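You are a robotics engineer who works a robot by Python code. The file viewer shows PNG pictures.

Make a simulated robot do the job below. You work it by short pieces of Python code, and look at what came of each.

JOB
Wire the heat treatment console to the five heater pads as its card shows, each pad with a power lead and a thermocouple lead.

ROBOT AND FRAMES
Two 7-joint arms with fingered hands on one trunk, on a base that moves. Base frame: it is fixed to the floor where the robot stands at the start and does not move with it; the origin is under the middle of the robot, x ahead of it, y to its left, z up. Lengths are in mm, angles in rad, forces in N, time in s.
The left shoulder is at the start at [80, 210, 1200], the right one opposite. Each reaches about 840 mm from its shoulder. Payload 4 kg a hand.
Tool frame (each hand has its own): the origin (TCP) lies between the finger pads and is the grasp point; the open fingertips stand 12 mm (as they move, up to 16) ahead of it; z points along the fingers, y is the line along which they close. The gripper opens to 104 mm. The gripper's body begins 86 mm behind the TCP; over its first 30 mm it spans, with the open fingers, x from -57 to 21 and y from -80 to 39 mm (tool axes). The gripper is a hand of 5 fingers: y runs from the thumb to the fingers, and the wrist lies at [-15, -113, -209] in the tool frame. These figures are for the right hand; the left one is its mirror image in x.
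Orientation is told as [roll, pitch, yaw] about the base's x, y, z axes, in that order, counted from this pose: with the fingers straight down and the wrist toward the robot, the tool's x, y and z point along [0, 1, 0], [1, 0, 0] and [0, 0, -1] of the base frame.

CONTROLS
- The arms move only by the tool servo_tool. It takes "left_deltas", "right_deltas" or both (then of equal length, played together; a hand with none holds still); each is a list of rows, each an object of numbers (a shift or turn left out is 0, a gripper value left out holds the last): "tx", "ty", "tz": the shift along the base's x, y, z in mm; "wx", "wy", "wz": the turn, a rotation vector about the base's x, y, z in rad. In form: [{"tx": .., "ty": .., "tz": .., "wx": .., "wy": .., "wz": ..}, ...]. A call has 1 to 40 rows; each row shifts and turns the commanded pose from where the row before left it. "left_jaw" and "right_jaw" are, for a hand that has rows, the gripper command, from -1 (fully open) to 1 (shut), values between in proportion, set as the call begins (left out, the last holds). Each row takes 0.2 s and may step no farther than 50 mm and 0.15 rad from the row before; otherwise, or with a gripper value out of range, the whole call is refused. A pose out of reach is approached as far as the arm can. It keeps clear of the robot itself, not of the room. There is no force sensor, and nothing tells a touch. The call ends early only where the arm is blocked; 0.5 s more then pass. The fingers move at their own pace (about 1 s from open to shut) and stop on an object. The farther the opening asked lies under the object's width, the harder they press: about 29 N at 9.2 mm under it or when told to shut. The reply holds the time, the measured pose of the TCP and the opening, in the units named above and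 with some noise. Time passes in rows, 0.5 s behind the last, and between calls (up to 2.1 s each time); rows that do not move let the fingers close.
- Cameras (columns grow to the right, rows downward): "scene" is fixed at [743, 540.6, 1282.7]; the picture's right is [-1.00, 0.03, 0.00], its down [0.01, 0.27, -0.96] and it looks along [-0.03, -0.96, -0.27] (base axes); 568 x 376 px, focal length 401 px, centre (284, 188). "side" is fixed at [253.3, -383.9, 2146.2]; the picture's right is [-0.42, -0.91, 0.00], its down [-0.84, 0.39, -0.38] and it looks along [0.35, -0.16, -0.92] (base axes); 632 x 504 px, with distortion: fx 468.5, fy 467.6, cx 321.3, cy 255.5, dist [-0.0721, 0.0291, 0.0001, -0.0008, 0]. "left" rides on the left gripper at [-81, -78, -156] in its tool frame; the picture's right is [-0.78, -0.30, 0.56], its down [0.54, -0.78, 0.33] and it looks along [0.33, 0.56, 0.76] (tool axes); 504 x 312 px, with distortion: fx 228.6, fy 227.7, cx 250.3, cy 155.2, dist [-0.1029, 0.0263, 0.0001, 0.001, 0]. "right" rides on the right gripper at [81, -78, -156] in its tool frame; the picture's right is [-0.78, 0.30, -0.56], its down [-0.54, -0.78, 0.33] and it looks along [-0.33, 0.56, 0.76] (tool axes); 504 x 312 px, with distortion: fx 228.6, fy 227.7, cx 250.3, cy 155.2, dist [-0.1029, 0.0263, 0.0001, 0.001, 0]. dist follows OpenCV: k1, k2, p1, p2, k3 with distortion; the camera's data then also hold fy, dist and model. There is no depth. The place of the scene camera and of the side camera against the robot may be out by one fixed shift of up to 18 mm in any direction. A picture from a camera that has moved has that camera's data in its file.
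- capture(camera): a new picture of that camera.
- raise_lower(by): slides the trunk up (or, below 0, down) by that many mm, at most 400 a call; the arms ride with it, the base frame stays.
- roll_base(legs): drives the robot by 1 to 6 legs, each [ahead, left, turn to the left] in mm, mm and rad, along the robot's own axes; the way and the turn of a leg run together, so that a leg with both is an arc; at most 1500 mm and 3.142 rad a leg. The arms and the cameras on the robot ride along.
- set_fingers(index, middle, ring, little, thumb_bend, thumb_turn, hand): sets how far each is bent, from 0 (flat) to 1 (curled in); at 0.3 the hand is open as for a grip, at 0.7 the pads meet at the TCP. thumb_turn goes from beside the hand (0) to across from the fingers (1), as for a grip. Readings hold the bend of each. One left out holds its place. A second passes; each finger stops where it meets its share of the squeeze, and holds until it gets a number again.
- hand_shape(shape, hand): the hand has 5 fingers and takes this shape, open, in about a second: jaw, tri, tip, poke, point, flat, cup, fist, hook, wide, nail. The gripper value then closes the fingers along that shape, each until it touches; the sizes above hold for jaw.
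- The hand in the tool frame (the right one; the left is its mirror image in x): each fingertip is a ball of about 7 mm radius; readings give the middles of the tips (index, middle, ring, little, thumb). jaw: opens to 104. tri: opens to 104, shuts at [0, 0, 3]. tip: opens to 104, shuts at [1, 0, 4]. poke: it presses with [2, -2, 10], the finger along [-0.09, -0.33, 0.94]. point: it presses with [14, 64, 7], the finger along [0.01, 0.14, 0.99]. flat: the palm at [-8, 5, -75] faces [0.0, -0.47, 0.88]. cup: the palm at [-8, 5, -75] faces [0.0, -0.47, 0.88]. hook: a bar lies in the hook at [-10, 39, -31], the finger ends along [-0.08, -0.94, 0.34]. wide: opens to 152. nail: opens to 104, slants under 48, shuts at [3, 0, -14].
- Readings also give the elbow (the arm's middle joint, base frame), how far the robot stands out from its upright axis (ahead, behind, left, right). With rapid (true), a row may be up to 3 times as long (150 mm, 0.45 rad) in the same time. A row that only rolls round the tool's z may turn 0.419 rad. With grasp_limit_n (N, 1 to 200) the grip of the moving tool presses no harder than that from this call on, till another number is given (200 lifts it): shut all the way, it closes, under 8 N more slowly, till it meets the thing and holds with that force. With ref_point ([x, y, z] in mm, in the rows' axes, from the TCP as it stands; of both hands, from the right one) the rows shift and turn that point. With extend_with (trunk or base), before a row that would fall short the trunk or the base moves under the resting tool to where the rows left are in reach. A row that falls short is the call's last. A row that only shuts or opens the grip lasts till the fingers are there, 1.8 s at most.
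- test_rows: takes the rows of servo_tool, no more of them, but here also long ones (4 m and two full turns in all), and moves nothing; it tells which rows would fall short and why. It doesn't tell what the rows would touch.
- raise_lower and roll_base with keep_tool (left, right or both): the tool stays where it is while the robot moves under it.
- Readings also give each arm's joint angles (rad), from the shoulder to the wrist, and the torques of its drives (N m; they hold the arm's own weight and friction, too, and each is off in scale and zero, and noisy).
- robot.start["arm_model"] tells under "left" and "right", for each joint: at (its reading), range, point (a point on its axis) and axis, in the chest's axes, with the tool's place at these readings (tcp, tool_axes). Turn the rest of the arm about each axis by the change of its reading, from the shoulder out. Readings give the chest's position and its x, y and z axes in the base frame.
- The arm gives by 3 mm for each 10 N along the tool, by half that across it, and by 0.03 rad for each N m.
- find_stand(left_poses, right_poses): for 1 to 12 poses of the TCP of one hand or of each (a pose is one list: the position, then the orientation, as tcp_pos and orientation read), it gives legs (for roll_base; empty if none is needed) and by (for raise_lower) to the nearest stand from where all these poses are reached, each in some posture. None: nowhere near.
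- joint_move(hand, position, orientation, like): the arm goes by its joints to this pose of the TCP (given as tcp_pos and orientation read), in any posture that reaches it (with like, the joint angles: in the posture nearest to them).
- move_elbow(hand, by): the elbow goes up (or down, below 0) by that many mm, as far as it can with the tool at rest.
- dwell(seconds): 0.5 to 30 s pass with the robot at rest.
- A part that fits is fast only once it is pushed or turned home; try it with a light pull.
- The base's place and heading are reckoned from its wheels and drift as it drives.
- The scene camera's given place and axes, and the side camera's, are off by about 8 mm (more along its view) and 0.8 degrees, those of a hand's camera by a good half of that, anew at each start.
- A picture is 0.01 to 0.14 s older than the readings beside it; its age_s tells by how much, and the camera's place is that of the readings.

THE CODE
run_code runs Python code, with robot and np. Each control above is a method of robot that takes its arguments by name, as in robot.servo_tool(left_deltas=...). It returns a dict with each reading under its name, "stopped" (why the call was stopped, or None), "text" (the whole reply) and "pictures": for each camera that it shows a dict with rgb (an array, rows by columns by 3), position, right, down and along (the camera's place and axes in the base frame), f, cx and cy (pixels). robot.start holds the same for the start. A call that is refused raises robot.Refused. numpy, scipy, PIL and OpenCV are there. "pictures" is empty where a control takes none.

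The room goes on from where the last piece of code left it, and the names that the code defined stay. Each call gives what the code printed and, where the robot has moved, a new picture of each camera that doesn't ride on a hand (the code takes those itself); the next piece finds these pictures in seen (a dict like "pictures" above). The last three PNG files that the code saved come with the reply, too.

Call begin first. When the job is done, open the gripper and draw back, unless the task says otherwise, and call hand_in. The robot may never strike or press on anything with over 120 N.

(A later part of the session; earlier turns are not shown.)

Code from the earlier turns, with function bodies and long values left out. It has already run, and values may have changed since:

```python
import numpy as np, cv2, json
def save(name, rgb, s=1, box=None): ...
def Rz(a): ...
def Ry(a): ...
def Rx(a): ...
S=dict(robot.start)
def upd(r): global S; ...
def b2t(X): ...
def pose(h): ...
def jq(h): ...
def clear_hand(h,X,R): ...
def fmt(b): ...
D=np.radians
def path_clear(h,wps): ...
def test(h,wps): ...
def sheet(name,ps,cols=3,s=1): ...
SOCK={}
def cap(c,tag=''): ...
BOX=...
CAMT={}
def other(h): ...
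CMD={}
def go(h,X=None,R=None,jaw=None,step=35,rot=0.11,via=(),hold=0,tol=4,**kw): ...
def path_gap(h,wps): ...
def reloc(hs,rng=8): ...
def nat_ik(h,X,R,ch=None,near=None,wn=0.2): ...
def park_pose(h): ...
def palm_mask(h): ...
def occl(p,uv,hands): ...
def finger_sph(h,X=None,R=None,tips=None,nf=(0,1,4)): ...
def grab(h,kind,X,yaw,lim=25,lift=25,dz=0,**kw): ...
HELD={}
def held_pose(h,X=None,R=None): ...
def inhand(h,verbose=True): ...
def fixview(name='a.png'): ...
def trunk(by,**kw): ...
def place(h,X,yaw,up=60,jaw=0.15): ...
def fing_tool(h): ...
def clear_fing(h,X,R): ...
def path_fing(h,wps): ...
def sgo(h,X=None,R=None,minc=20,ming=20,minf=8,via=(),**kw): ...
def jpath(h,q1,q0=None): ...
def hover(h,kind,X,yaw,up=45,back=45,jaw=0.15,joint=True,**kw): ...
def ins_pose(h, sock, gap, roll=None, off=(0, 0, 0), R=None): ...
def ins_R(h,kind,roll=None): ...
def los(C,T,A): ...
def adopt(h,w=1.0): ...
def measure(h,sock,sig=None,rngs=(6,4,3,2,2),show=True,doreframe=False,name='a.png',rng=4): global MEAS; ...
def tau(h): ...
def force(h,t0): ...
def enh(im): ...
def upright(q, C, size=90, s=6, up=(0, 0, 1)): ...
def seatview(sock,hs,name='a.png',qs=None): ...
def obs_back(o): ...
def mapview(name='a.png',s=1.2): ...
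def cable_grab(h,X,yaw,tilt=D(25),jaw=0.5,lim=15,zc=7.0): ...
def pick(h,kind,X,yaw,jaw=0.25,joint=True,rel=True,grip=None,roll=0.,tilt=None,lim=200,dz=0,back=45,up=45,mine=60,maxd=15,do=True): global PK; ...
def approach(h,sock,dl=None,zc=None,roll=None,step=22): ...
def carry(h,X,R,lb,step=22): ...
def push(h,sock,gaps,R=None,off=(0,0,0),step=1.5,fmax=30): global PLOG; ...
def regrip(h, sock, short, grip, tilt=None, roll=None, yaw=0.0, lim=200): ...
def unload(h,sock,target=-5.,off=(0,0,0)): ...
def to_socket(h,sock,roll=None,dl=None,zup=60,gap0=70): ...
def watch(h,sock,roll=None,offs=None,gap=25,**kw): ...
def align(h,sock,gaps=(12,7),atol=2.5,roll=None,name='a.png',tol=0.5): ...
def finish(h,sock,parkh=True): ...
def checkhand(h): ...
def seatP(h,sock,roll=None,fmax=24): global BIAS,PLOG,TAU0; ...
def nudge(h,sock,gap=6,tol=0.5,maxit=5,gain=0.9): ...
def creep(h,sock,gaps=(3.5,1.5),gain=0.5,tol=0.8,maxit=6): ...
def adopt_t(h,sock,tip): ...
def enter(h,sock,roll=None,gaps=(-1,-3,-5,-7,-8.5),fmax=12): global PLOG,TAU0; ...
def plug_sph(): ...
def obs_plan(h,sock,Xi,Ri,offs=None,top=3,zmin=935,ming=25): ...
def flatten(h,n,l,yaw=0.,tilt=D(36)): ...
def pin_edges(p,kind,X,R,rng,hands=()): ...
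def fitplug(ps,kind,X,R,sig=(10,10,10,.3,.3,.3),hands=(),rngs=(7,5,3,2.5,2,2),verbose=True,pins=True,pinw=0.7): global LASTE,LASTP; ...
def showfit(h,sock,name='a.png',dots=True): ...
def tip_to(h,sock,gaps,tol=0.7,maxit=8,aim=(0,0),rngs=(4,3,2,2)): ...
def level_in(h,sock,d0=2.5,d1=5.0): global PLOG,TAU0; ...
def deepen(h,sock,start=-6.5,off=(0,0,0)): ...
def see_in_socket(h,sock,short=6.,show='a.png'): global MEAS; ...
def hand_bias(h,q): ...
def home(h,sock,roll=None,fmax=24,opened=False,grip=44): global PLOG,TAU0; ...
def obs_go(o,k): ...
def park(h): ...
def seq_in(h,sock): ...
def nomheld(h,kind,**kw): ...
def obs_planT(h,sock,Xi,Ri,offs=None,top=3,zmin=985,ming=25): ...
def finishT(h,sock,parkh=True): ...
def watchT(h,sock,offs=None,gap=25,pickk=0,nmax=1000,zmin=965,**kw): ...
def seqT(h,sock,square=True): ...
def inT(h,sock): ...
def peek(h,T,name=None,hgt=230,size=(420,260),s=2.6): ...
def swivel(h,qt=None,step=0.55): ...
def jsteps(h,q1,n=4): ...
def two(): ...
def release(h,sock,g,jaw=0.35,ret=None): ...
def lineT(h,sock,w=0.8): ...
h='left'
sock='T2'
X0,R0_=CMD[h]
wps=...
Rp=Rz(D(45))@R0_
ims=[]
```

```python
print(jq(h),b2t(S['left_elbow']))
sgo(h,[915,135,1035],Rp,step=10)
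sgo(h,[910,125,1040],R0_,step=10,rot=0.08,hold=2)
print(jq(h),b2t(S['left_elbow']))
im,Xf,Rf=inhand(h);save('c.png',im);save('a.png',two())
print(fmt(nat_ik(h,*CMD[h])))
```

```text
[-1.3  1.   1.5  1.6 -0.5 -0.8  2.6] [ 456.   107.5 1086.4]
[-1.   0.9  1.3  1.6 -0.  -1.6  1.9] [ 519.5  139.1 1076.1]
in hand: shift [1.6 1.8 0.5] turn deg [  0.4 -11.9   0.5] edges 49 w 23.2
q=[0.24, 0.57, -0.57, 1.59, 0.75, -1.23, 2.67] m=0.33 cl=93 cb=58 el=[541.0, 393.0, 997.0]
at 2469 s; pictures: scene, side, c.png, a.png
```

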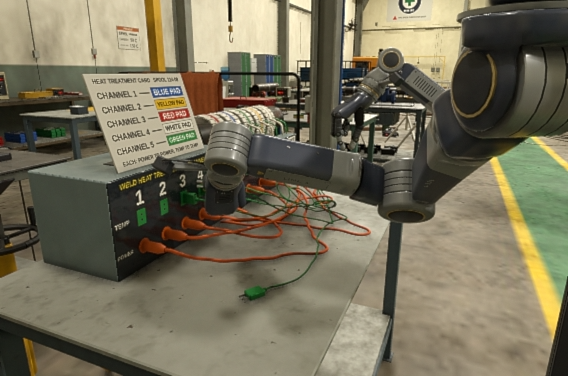

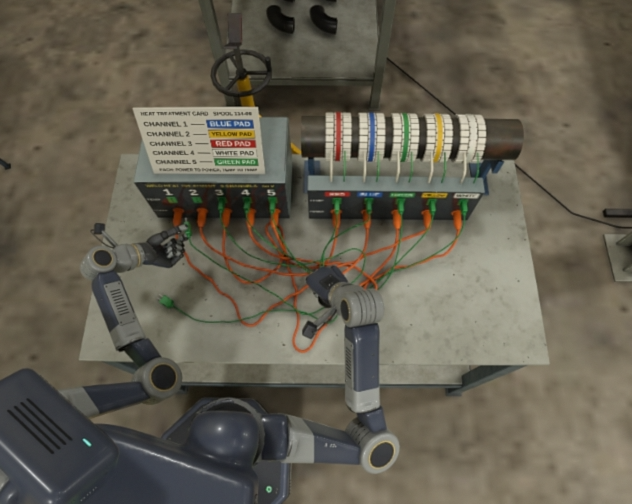

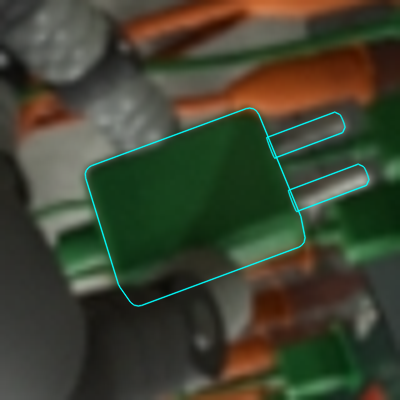

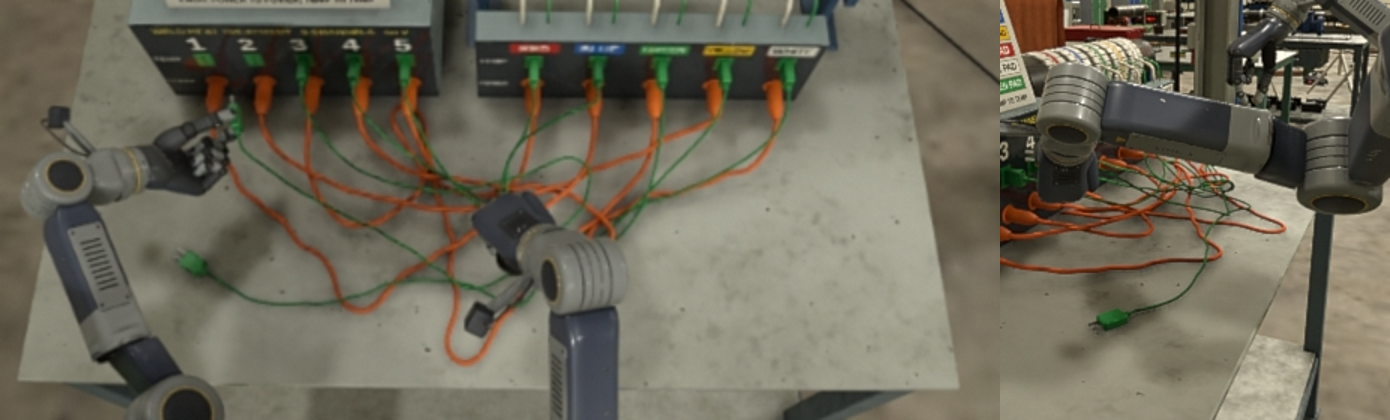

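```python
b=nat_ik(h,*CMD[h])
Xi,Ri=ins_pose(h,sock,-14)
for a in (0,4,6,8,11,14):
    P=SOCK[sock]+[-17,0,0];Rr=Rz(D(-a));Xa=P+Rr@(Xi-P);print(a,'clear %.0f'%clear_hand(h,Xa,Rr@Ri),'cam',Xa+Rr@Ri@CAMT[h][0],fmt(nat_ik(h,Xa,Rr@Ri)))
```

```text
0 clear 34 cam [ 990.   312.5 1054.1] q=[0.22, 0.85, -0.75, 0.97, 1.1, -0.88, 2.41] m=0.59 cl=106 cb=101 el=[608.0, 408.0, 1050.0]
4 clear 25 cam [1003.1  314.3 1054.1] q=[0.22, 0.88, -0.74, 0.9, 1.2, -0.92, 2.29] m=0.72 cl=96 cb=105 el=[615.0, 409.0, 1057.0]
6 clear 20 cam [1009.7  314.9 1054.1] q=[0.22, 0.9, -0.74, 0.87, 1.24, -0.94, 2.22] m=0.78 cl=91 cb=107 el=[619.0, 409.0, 1061.0]
8 clear 17 cam [1016.3  315.3 1054.1] q=[0.21, 0.92, -0.74, 0.83, 1.29, -0.97, 2.16] m=0.80 cl=85 cb=110 el=[623.0, 408.0, 1066.0]
11 clear 12 cam [1026.2  315.4 1054.1] q=[0.2, 0.95, -0.73, 0.77, 1.34, -1.0, 2.08] m=0.73 cl=78 cb=113 el=[629.0, 407.0, 1073.0]
14 clear 8 cam [1036.1  314.9 1054.1] q=[0.19, 0.98, -0.72, 0.69, 1.4, -1.04, 1.99] m=0.66 cl=70 cb=116 el=[636.0, 404.0, 1081.0]
at 2469 s; pictures: none, as the robot has not moved
```

```python
print(BOX)
r=upd(robot.move_elbow(hand=h,by=-100));print(r['stopped'],jq(h),b2t(S['left_elbow']),pose(h)[0],S[h+'_gripper_width'])
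```

```text
[((605, -860, 0), (1290, 430, 860.3)), ((1040, -132, 865.0), (1260, 275, 1068)), ((1060, -82, 1068), (1140, 225, 1170)), ((1092, -82, 1170), (1140, 225, 1270)), ((1040, -680, 865.0), (1110, -190, 1035)), ((1100, -770, 865.0), (1290, -150, 1130))]
None [-0.5  0.5  0.5  1.6  0.4 -1.5  2.3] [517.8 267.7 991.1] [ 910.3  124.7 1040.2] 21.8
at 2471 s; pictures: scene, side
```

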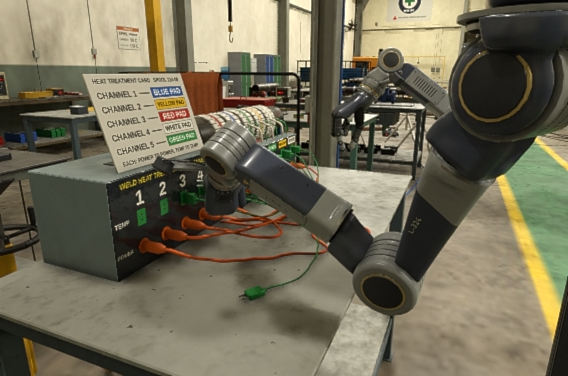

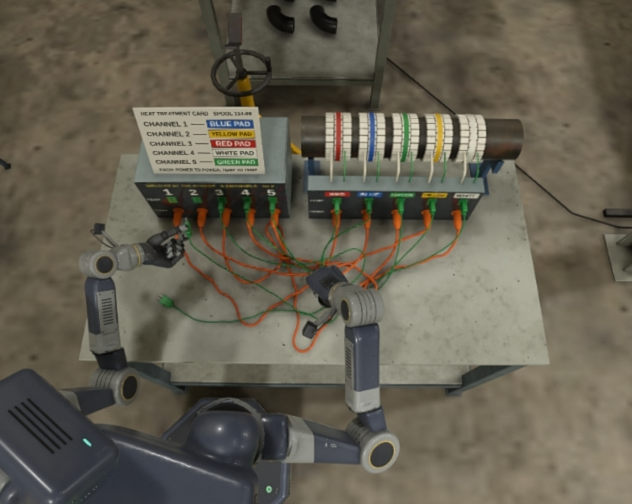

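```python
Xk,Rk=CMD[h]
b=nat_ik(h,Xk,Rk,near=np.array([-0.1,0.5,-0.2,1.6,0.6,-1.35,2.55]),wn=2);print(fmt(b))
jsteps(h,b[1],2)
k,t,Q=HELD[h];G=np.array([-17.,0,0]);Qn=Q@Ry(D(-10));HELD[h]=(k,t+Q@G-Qn@G,Qn)
im,Xf,Rf=inhand(h)
reloc([h],rng=10)
X,R=ins_pose(h,sock,40);sgo(h,X+[0,0,12],R,step=10,hold=2,minc=10)
im,Xf,Rf=inhand(h);save('c.png',cap(h)['rgb'],2);save('a.png',two());print(jq(h))
```

```text
q=[0.08, 0.53, -0.34, 1.6, 0.68, -1.3, 2.6] m=0.40 cl=88 cb=36 el=[535.0, 365.0, 989.0]
path (88, 290, 1040)
[ 917.8  126.4 1058.4] [-0.23, 0.52, 0.1, 1.61, 0.56, -1.39, 2.46]
[ 910.1  125.1 1040.4] [0.11, 0.52, -0.36, 1.61, 0.7, -1.29, 2.6]
in hand: shift [ 1.3  0.1 -0.2] turn deg [ 5.  -9.4 -2.7] edges 51 w 21.8
loc2 left 12  med 0.11 max 0.50 [-1.4 -0.2 -0.2] [ 0.4 -1.   1.7]
reframe [ 1.  -0.1  0.1] yaw -0.0012
in hand: shift [ 1.3 -2.2  3.6] turn deg [ 0.4 -5.1 -0.7] edges 61 w 21.8
[ 0.1  0.7 -0.3  1.1  0.9 -1.2  2.2]
at 2477 s; pictures: scene, side, c.png, a.png
```

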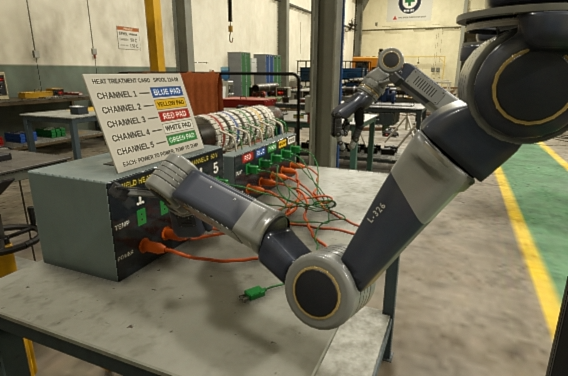

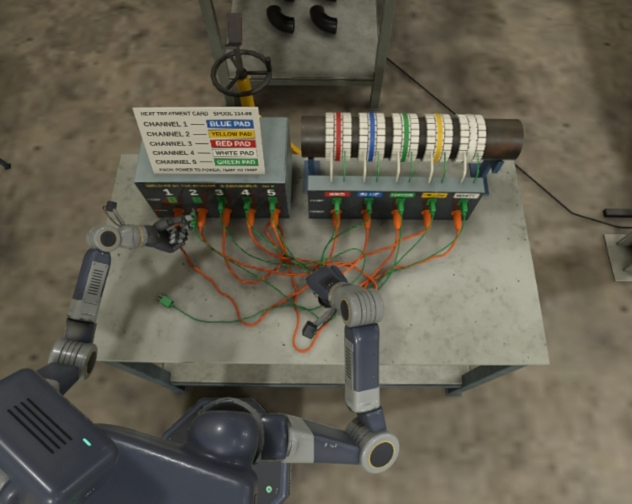

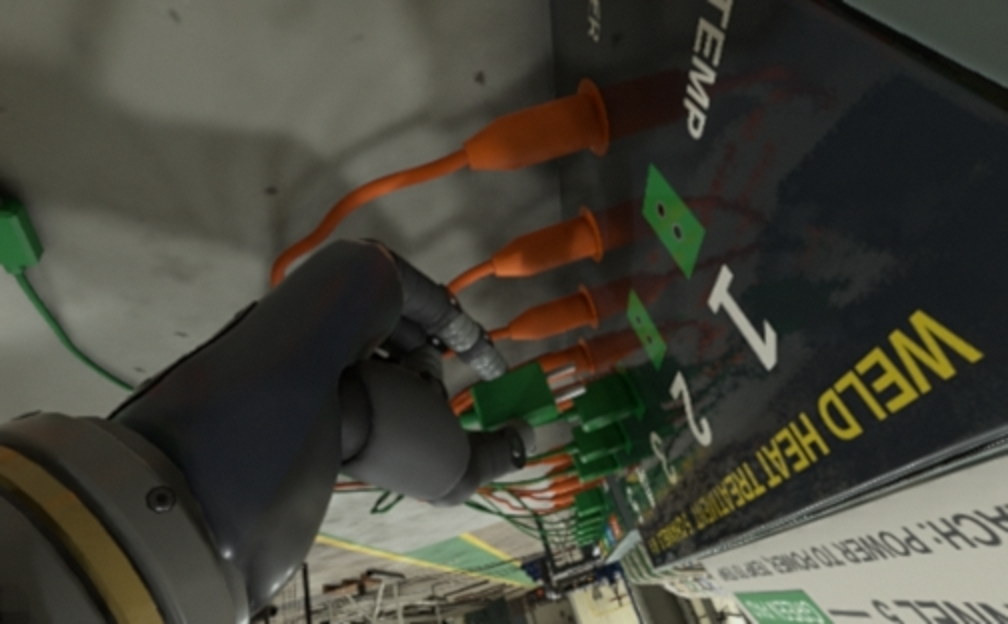

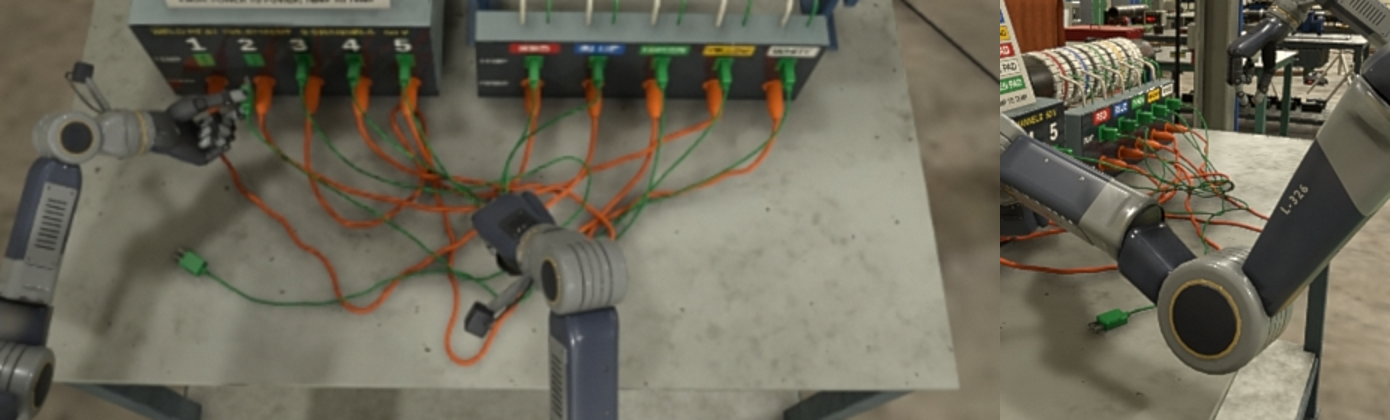

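```python
o='right'
Xi,Ri=ins_pose(h,sock,-14)
offs=[(dn,-dl,dz) for dn in(-100,-125,-150) for dl,dz in((80,170),(110,130),(110,180),(150,160),(130,150),(150,210))]
c=obs_planT(h,sock,Xi,Ri,offs=offs,top=6,zmin=990)
k=c[0];obs_go(o,k);reloc([h,o],rng=10)
measure(h,sock,doreframe=False,rng=5,sig=(4,4,5,.06,.25,.1),rngs=(10,8,6,4,3,2,2))
```

```text
-0.28 [911.8  32.5 995.5] q=[0.52, 1.1, -0.99, 1.0, 1.39, -1.36, 0.6] m=0.64 cl=116 cb=154 el=[616.0, -218.0, 1110.0] c 64 g 34 [-100. -150.  210.] (300, 70)
-0.29 [928.4  23.4 992. ] q=[0.56, 1.05, -1.0, 1.15, 1.19, -1.29, 0.92] m=0.72 cl=137 cb=152 el=[602.0, -225.0, 1098.0] c 60 g 27 [-100. -150.  210.] (340, 100)
-0.29 [ 896.2   63.2 1010. ] q=[0.57, 1.03, -1.01, 1.16, 1.4, -1.33, 1.03] m=0.68 cl=140 cb=150 el=[599.0, -224.0, 1093.0] c 87 g 40 [-100. -150.  210.] (300, 70)
-0.29 [ 908.9   50.9 1002.3] q=[0.58, 1.0, -1.01, 1.28, 1.16, -1.33, 1.35] m=0.67 cl=158 cb=148 el=[593.0, -223.0, 1087.0] c 88 g 40 [-100. -150.  210.] (340, 100)
-0.3 [ 892.2   94.3 1030.3] q=[0.58, 0.98, -1.02, 1.29, 1.37, -1.28, 1.47] m=0.72 cl=161 cb=145 el=[591.0, -221.0, 1082.0] c 103 g 34 [-100. -150.  210.] (300, 70)
-0.3 [923.   30.9 994.2] q=[0.55, 0.97, -0.99, 1.37, 0.87, -1.41, 1.69] m=0.59 cl=161 cb=142 el=[594.0, -214.0, 1079.0] c 82 g 35 [-100. -150.  210.] (380, 150)
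loc2 left 6 T1 L1 L2 H0 H1 H4 med 0.14 max 0.25 [ 0.6 -0.6  0.4] [ 1.6 -0.  -1.8]
loc2 right 11  med 0.21 max 0.78 [ 0.3  1.5 -0.2] [0.1 0.4 1.6]
reframe [-0.1 -0.9  0. ] yaw 0.0001
loc [(6, [0.2, -1.3, 0.4]), (11, [0.1, 0.7, -0.2])] TIP [-37.6   3.1  13.1] yaw 7.7 pitch 0.9 roll -1.0 hand-cmd [ 1.  -1.1 -0. ] edges [60, 42] w 21.8
at 2481 s; pictures: scene, side, a.png
```

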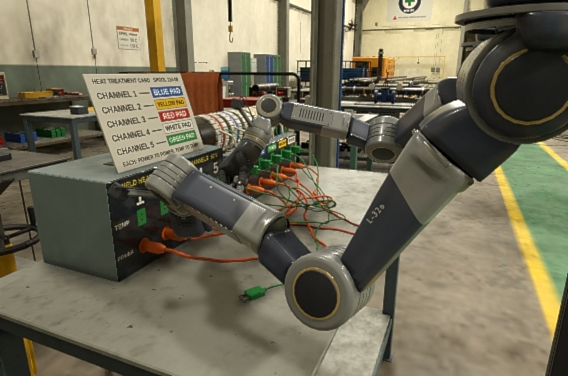

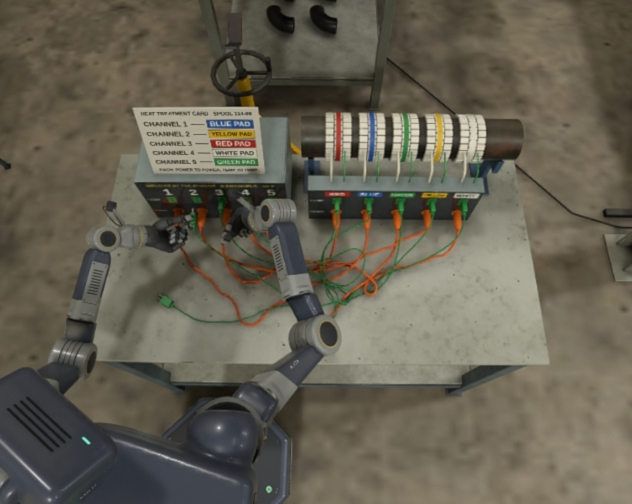

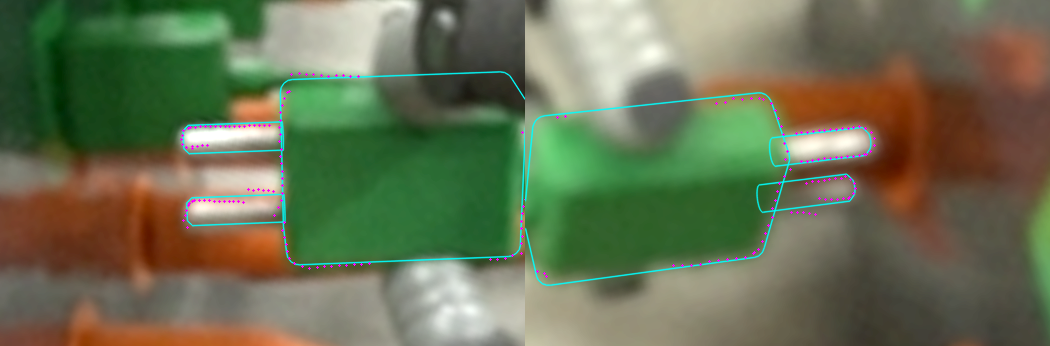

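```python
adopt(h,1.0)
Xc,Rc=CMD[h];k_,t_,Q_=HELD[h]
Rn=Rz(D(-2.5))@Rc
tipv=t_+Q_@np.array([14.,0,0])
print('clear at seat',clear_hand(h,SOCK[sock]+[14+4,0,0]-Rn@tipv,Rn))
sgo(h,SOCK[sock]+[-18,0,0]-Rn@tipv,Rn,step=5,rot=0.05,hold=3,minc=3,minf=2);measure(h,sock,show=False,sig=(4,3,4,.06,.2,.08))
tip_to(h,sock,(11,6,3),tol=0.6,maxit=5);showfit(h,sock,'a.png')
```

```text
clear at seat 8.258774682392357
loc [(3, [1.2, -0.7, -0.2]), (12, [0.1, 0.7, -0.2])] TIP [-17.4   2.7  -0.9] yaw 8.0 pitch 1.1 roll -0.2 hand-cmd [ 1.7 -0.6  0.1] edges [57, 39] w 22.2
loc [(2, [0.0, -1.2, -0.2]), (11, [0.1, 0.8, -0.2])] TIP [-12.5   0.6  -1. ] yaw 6.9 pitch 0.1 roll 2.5 hand-cmd [ 0.6 -1.1 -0. ] edges [52, 41] w 22.4
loc [(2, [0.8, -0.5, -0.1]), (11, [0.1, 0.8, -0.2])] TIP [-7.   0.7 -0. ] yaw 7.9 pitch 0.4 roll 1.7 hand-cmd [ 0.5 -0.7  0.5] edges [49, 40] w 22.4
loc [(2, [1.1, -0.4, -0.5]), (10, [0.1, 0.7, -0.2])] TIP [-3.5  1.9  0.6] yaw 9.2 pitch 1.0 roll 1.2 hand-cmd [ 0.5 -0.2  0.7] edges [49, 37] w 22.4
loc [(2, [0.0, -0.7, -0.2]), (10, [0.0, 0.7, -0.2])] TIP [-3.4 -0.3  1. ] yaw 8.3 pitch 1.9 roll 0.6 hand-cmd [ 0.4 -0.8  0.8] edges [47, 37] w 22.4
loc [(2, [1.4, -1.6, 0.4]), (10, [0.1, 0.8, -0.2])] TIP [-3.5  0.1  0.1] yaw 8.9 pitch 2.1 roll -0.6 hand-cmd [ 0.1 -0.7  0.5] edges [49, 39] w 22.4
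at 2490 s; pictures: scene, side, a.png
```

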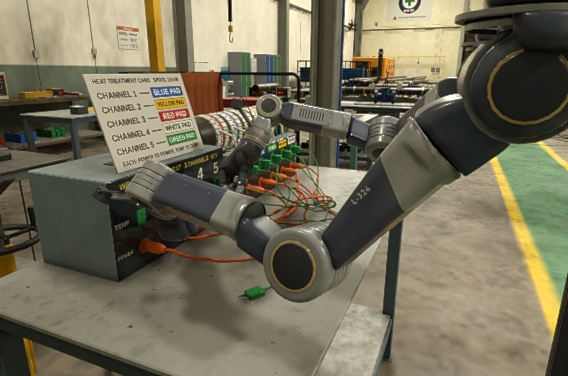

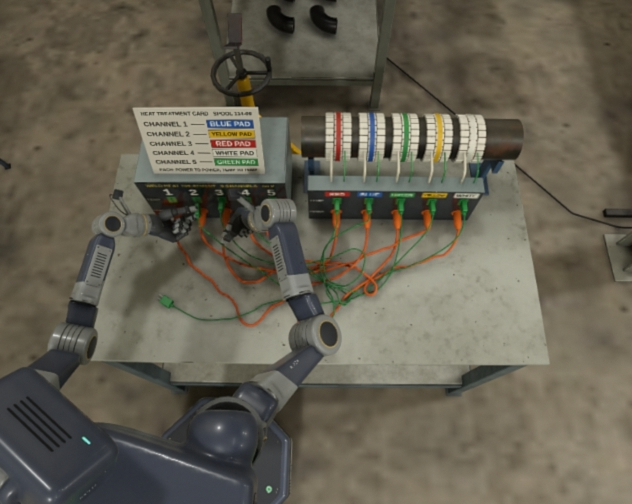

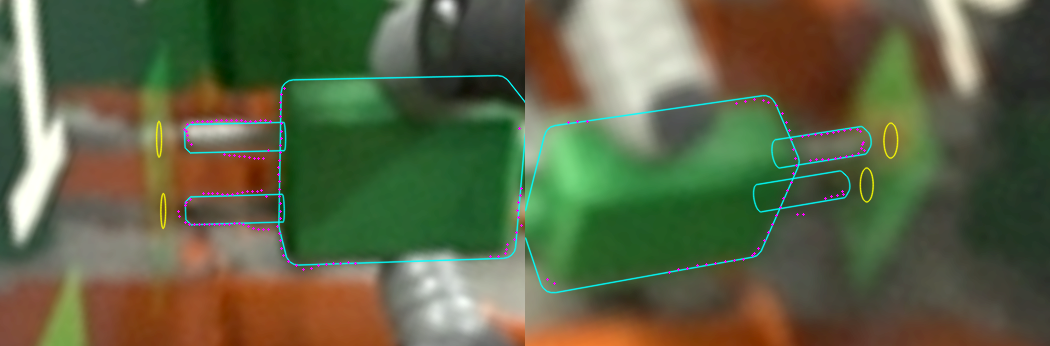

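```python
Xh,Rh=held_pose(h);a=Rh[:,0];print(Xh-SOCK[sock],a)
o0=np.array([0,-14*a[1],-14*a[2]])
PLOG=[];TAU0=tau(h)
ok=push(h,sock,(1,-1,-2.5,-4),off=o0,step=1.0,fmax=6)
measure(h,sock,sig=(4,3,4,.06,.2,.08))
```

```text
[-17.3  -2.   -0.4] [1.  0.2 0. ]
depth:dev/F -1:0.6/0(1,1) 1:-1.2/4(0,0) 2:-2.6/6(-0,-0) 4:-4.2/9(-0,0) LIMIT w 20.7 [[0.3, 15.9, 3.2], [0.6, -15.7, 1.6]]
loc [(2, [0.4, -0.3, -0.2]), (10, [1.0, -0.2, -0.3])] TIP [-1.2 -0.2 -0.5] yaw 9.9 pitch 3.6 roll -1.9 hand-cmd [-3.  -1.1 -0.8] edges [47, 40] w 20.7
at 2495 s; pictures: scene, side, a.png
```

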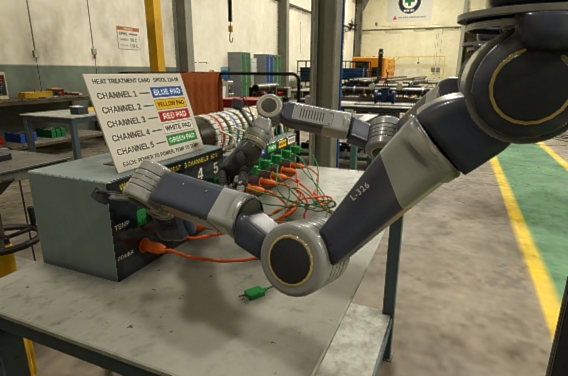

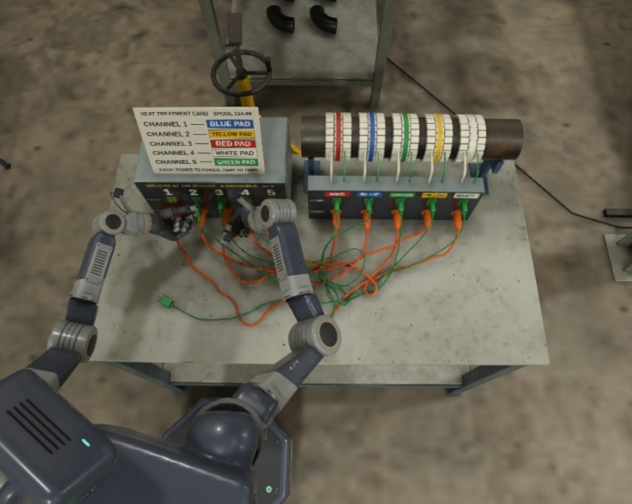

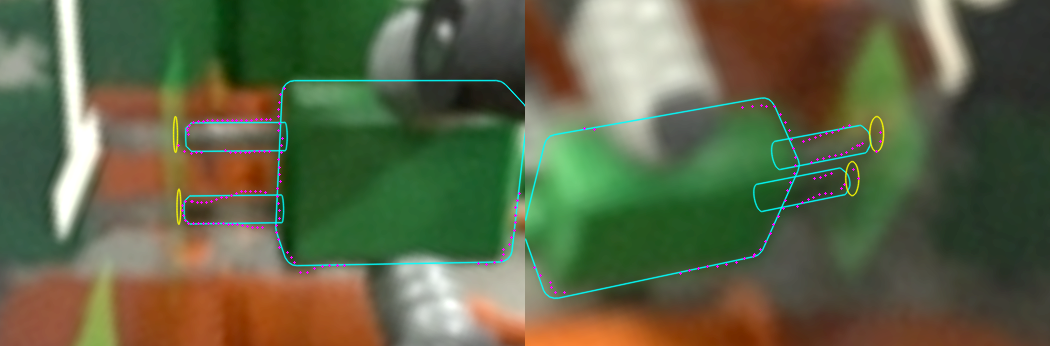

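```python
for dl in (1.5,3,4.5,6):
    push(h,sock,(-2.5,),off=o0+[0,dl,0.6],step=1.0,fmax=10)
    measure(h,sock,sig=(4,3,4,.06,.25,.08),show=False)
    if MEAS['tip'][0]>1: break
showfit(h,sock,'a.png')
```

```text
depth:dev/F 2:-2.4/7(1,1) w 20.7 [[0.3, 15.9, 3.2], [-0.5, -15.5, 2.2]]
loc [(1, [-0.4, -0.3, 0.7]), (10, [1.1, -0.1, -0.3])] TIP [-1.1 -1.  -0.7] yaw 6.2 pitch 1.2 roll -0.9 hand-cmd [0. 0. 0.] edges [46, 42] w 20.7
depth:dev/F 2:-2.3/7(0,0) w 20.7 [[0.3, 15.9, 3.2], [-0.5, -15.5, 2.2]]
loc [(1, [0.5, 0.1, -0.1]), (10, [1.0, -0.1, -0.3])] TIP [-0.7 -1.2 -1.1] yaw 2.7 pitch 0.4 roll -3.4 hand-cmd [0. 0. 0.] edges [46, 42] w 20.7
depth:dev/F 2:-1.4/6(1,1) w 20.7 [[0.3, 15.9, 3.2], [-0.5, -15.5, 2.2]]
loc [(1, [0.4, -0.1, 0.5]), (10, [1.0, -0.1, -0.3])] TIP [-0.6 -0.8 -1.1] yaw 1.2 pitch -0.5 roll 0.4 hand-cmd [0. 0. 0.] edges [47, 45] w 20.7
depth:dev/F 2:-3.1/6(1,0) w 20.7 [[0.3, 15.9, 3.2], [-1.4, -16.4, 2.4]]
loc [(1, [0.1, -0.0, 0.1]), (10, [1.1, -0.2, -0.3])] TIP [-0.5 -0.2 -0.9] yaw -0.1 pitch -0.2 roll -1.9 hand-cmd [0. 0. 0.] edges [48, 44] w 20.7
at 2498 s; pictures: scene, side, a.png
```

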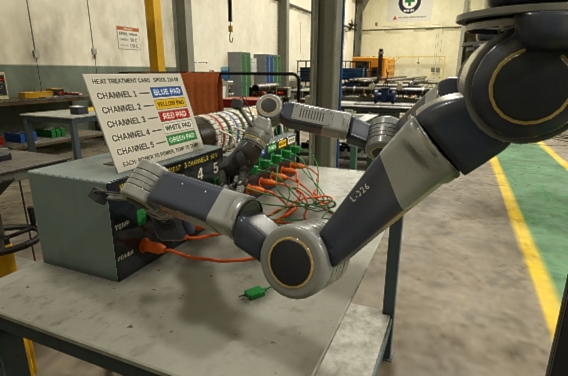

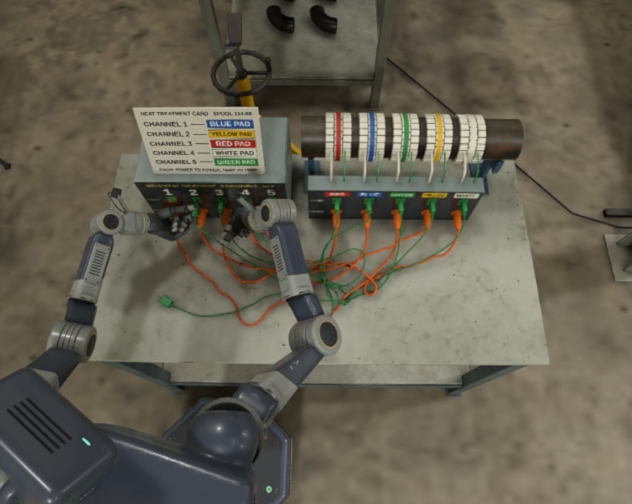

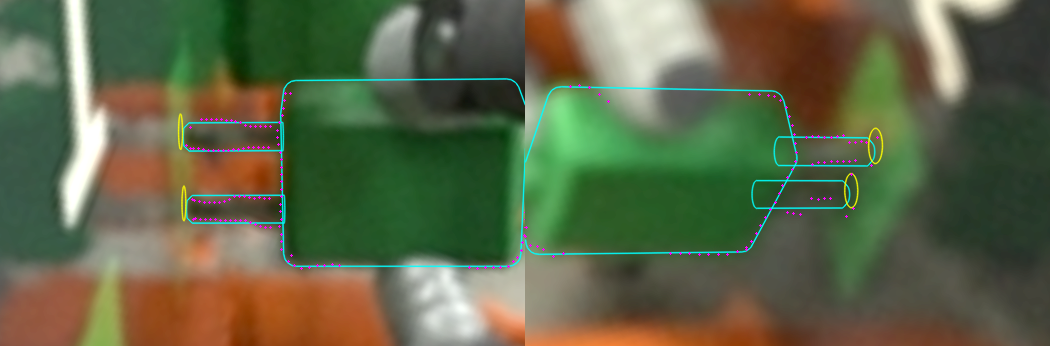

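```python
for dl in (8,10,12):
    push(h,sock,(-2.5,),off=o0+[0,dl,0.6],step=1.0,fmax=10)
    measure(h,sock,sig=(4,3,4,.06,.4,.08),show=False,rngs=(10,8,6,4,3,2,2)) if dl==8 else None
    if dl==8:
        if MEAS['tip'][0]>1: print('entered');break
Xc,Rc=CMD[h]
if MEAS['tip'][0]<=1:
    go(h,Xc+[-10,0,0],Rc,step=2.5,hold=2,tol=99)
    k,t,Q=HELD[h];G=np.array([-17.,0,0]);Qn=Q@Ry(D(18));HELD[h]=(k,t+Q@G-Qn@G,Qn)
    measure(h,sock,sig=(4,4,4,.06,.25,.08),rngs=(10,8,6,4,3,2,2))
```

```text
depth:dev/F 2:0.0/1(2,0) w 20.7 [[0.3, 15.9, 3.2], [-1.4, -16.4, 2.4]]
loc [(1, [0.3, 0.2, -0.7]), (10, [-0.0, -0.9, -0.1])] TIP [2.  0.6 0.5] yaw -2.7 pitch 0.5 roll 0.4 hand-cmd [0. 0. 0.] edges [48, 43] w 20.7
entered
at 2499 s; pictures: scene, side
```

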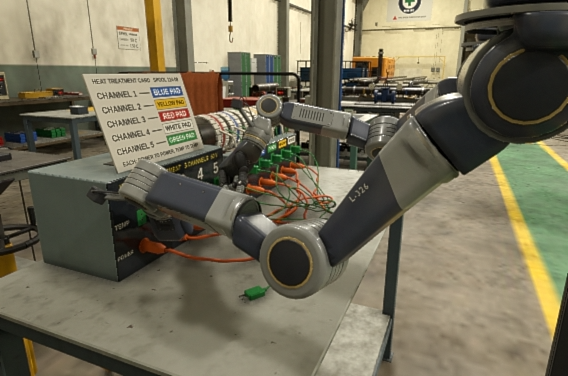

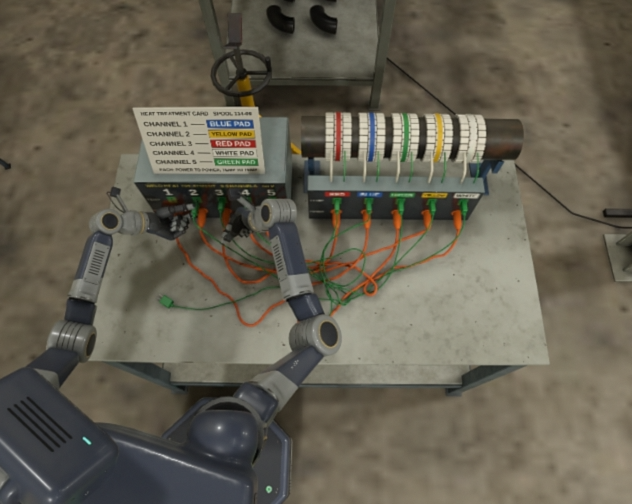

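```python
adopt(h,1.0)
Xh,Rh=held_pose(h);print(Xh-SOCK[sock],Rh[:,0])
o1=np.array([0,0.2,0.3])
push(h,sock,(-4,-6,-8),off=o1,step=1.0,fmax=8)
measure(h,sock,sig=(4,3,4,.06,.2,.08))
```

```text
[-12.    1.2   0.3] [ 1. -0.  0.]
depth:dev/F 4:-1.4/3(1,1) 6:-0.2/4(1,0) 8:-0.6/4(1,-0) w 20.6 [[0.3, 15.9, 3.2], [0.0, -16.2, 2.2]]
loc [(0, [0.0, 0.0, 0.0]), (10, [0.0, -0.9, -0.0])] TIP [ 6.3  0.5 -0.7] yaw -1.5 pitch 0.4 roll -2.6 hand-cmd [0. 0. 0.] edges [46, 35] w 20.6
at 2502 s; pictures: scene, side, a.png
```

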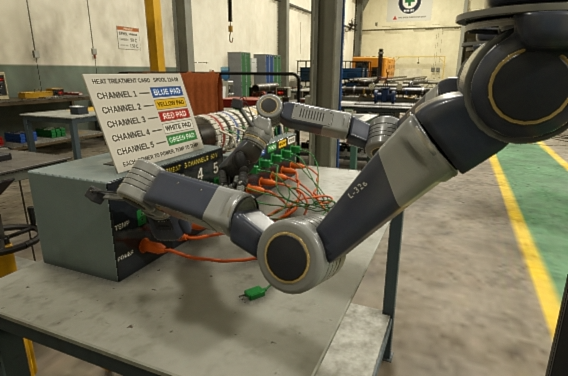

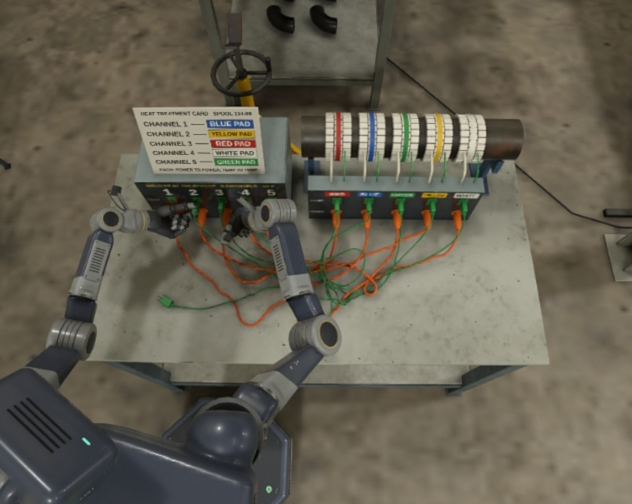

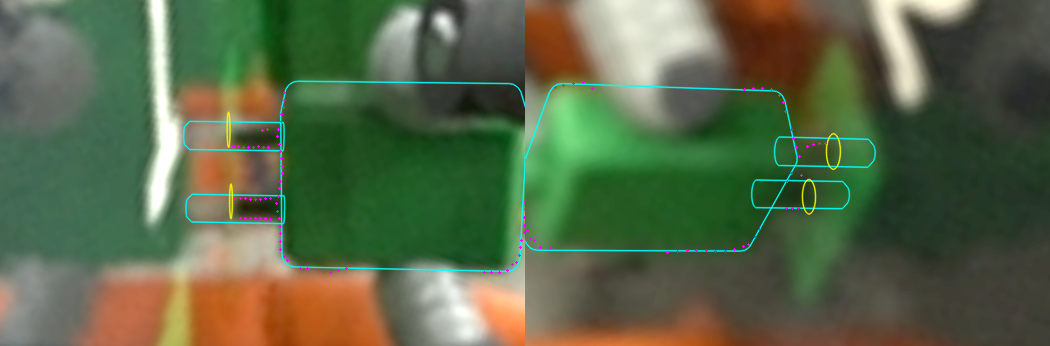

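```python
Xc,Rc=CMD[h];Xh,Rh=held_pose(h);ft=np.array(S[h+'_fingertips']);Pp=Xc+Rc@((ft[0]+ft[4])/2);print(Pp-SOCK[sock])
F0=force(h,TAU0)
Rr=Rz(D(7));Xn=Pp+Rr@(Xc-Pp);Rn=Rr@Rc
go(h,Xn,Rn,step=2,rot=0.03,hold=2,tol=99)
HELD[h]=('T',Rn.T@(Xh-Xn),Rn.T@Rh)
print(F0,force(h,TAU0))
measure(h,sock,sig=(4,3,4,.06,.2,.08));print('clear',clear_hand(h,Xn+[12,0,0],Rn))
```

```text
[-26.    5.6  -0.6]
[ 4.4  1.  -0.5] [ 4.4  1.6 -1. ]
loc [(2, [0.2, -1.5, -0.3]), (10, [0.0, -0.9, -0.1])] TIP [ 7.2 -0.1 -0.3] yaw -1.4 pitch -0.8 roll 0.9 hand-cmd [-0.9 -2.3  1.1] edges [48, 31] w 20.8
clear 20.06752260544446
at 2503 s; pictures: scene, side, a.png
```

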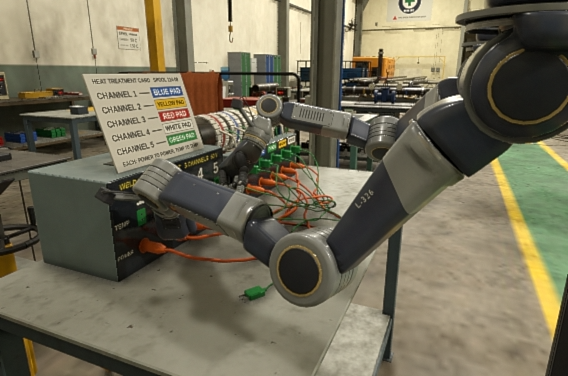

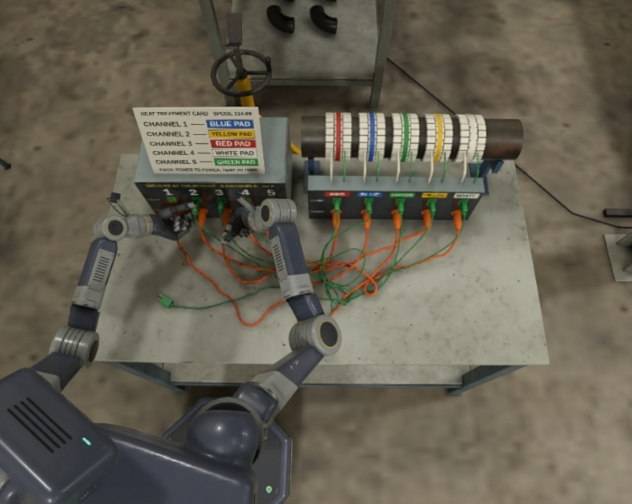

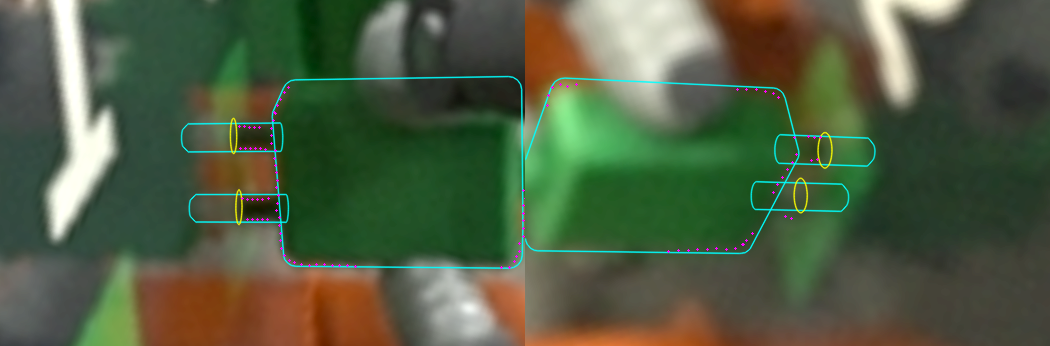

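```python
push(h,sock,np.arange(-9.5,-26,-1.5),off=(0,0,0.5),fmax=15)
seatview(sock,[h,other(h)],'b.png');see_in_socket(h,sock,1.,show=None)
```

```text
depth:dev/F 10:-2.1/7(1,-1) 11:-3.2/9(0,-1) 12:-3.8/9(1,-1) 14:-4.2/11(1,-1) 16:-5.4/12(1,-1) 17:-5.1/15(0,-0) 18:-4.9/16(-0,-2) LIMIT w 20.9 [[0.3, 15.9, 3.2], [1.0, -16.1, 1.7]]
in socket: face [-3.5  0.2 -0.4] tail [-28.5   0.3  -1.5] edges [46, 25]
at 2509 s; pictures: scene, side, b.png
```

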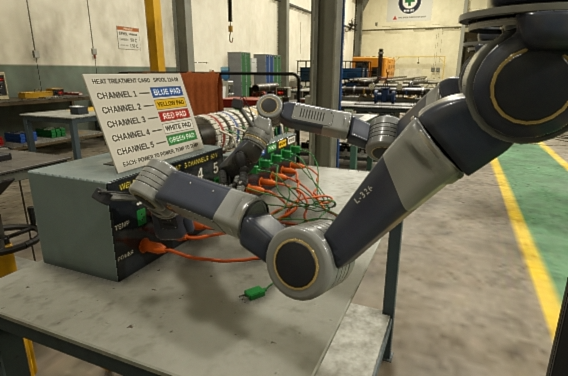

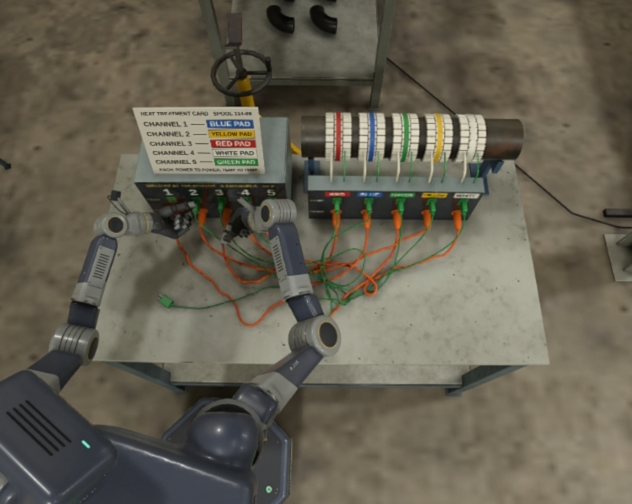

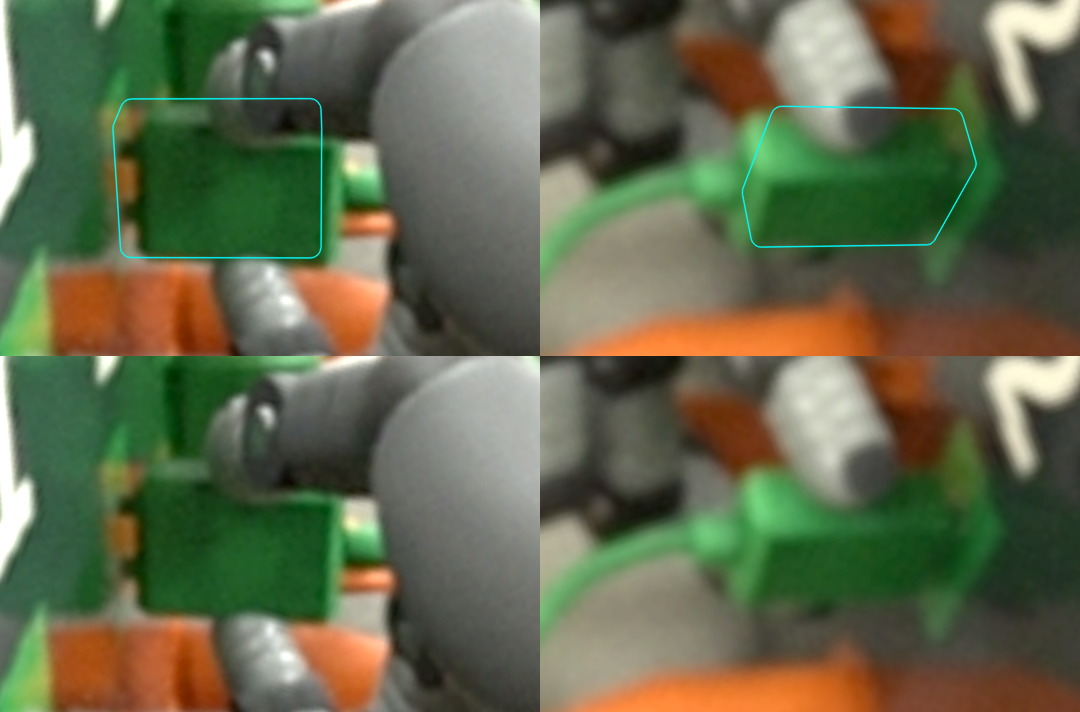

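```python
push(h,sock,(-17.5,),off=(0,0,1.5),fmax=30)
push(h,sock,(-18,-19,-20,-21,-22,-23),off=(0,0,2.3),step=1.0,fmax=19)
seatview(sock,[h,other(h)],'b.png');see_in_socket(h,sock,1.,show=None)
```

```text
depth:dev/F 18:-2.8/11(2,-1) w 20.9 [[0.3, 15.9, 3.2], [-0.8, -15.7, 2.1]]
depth:dev/F 18:-3.4/10(3,0) 19:-4.2/12(2,-0) 20:-4.9/14(2,1) 21:-5.7/15(1,-1) 22:-7.4/17(1,-0) 23:-8.1/19(0,-1) LIMIT w 20.9 [[0.3, 15.9, 3.2], [0.0, -16.3, 1.8]]
in socket: face [-0.7 -0.3  0.4] tail [-25.6   0.1   0.3] edges [25, 23]
at 2513 s; pictures: scene, side, b.png
```

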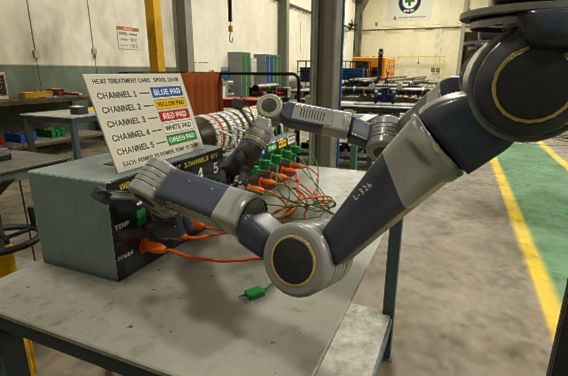

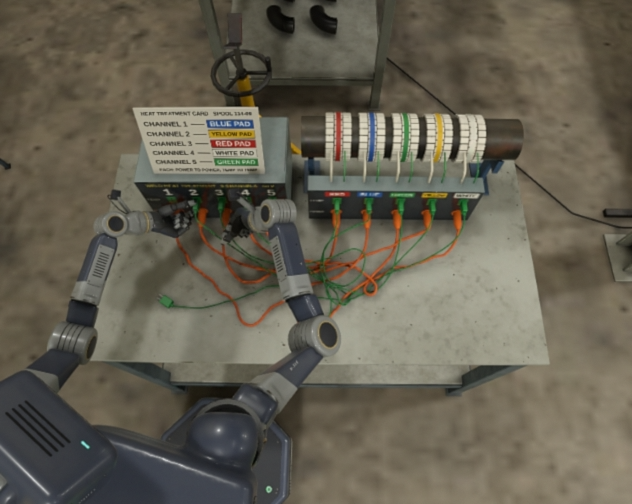

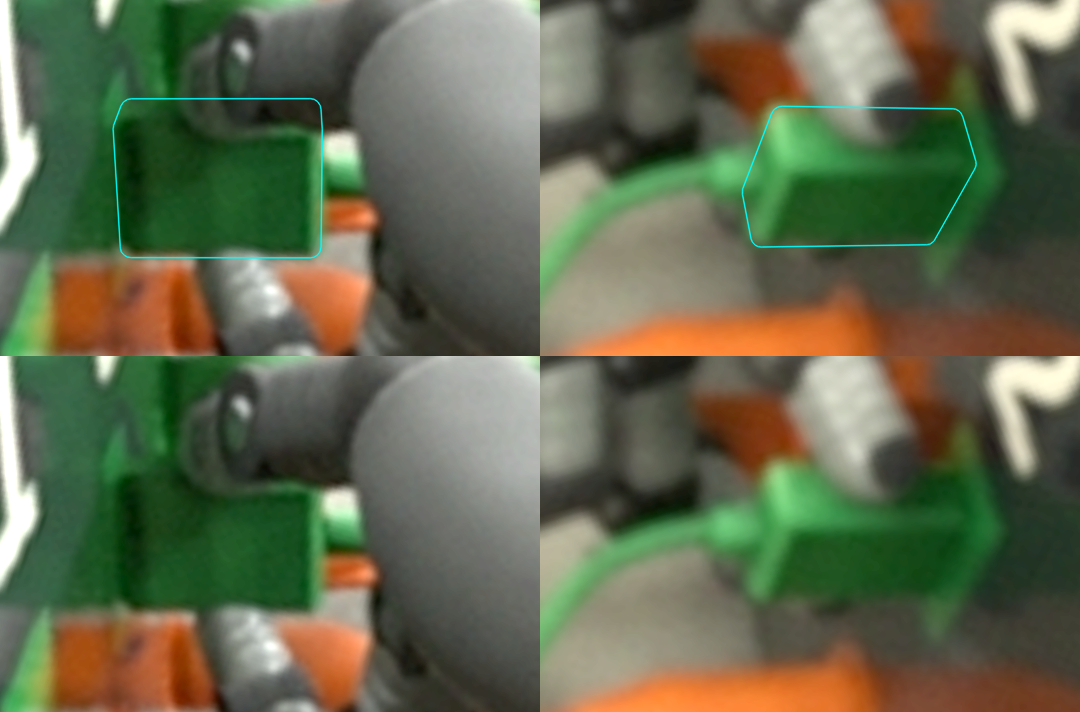

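```python
k,t,Q=HELD[h];HELD[h]=(k,t-CMD[h][1].T@np.array([0,0,1.8]),Q)
finishT(h,sock)
mapview('a.png')
```

```text
pulled with 3.1 N at 9.7 dev [ 2.4 -0.6  0.4]
at 2532 s; pictures: scene, side, b.png, a.png
```

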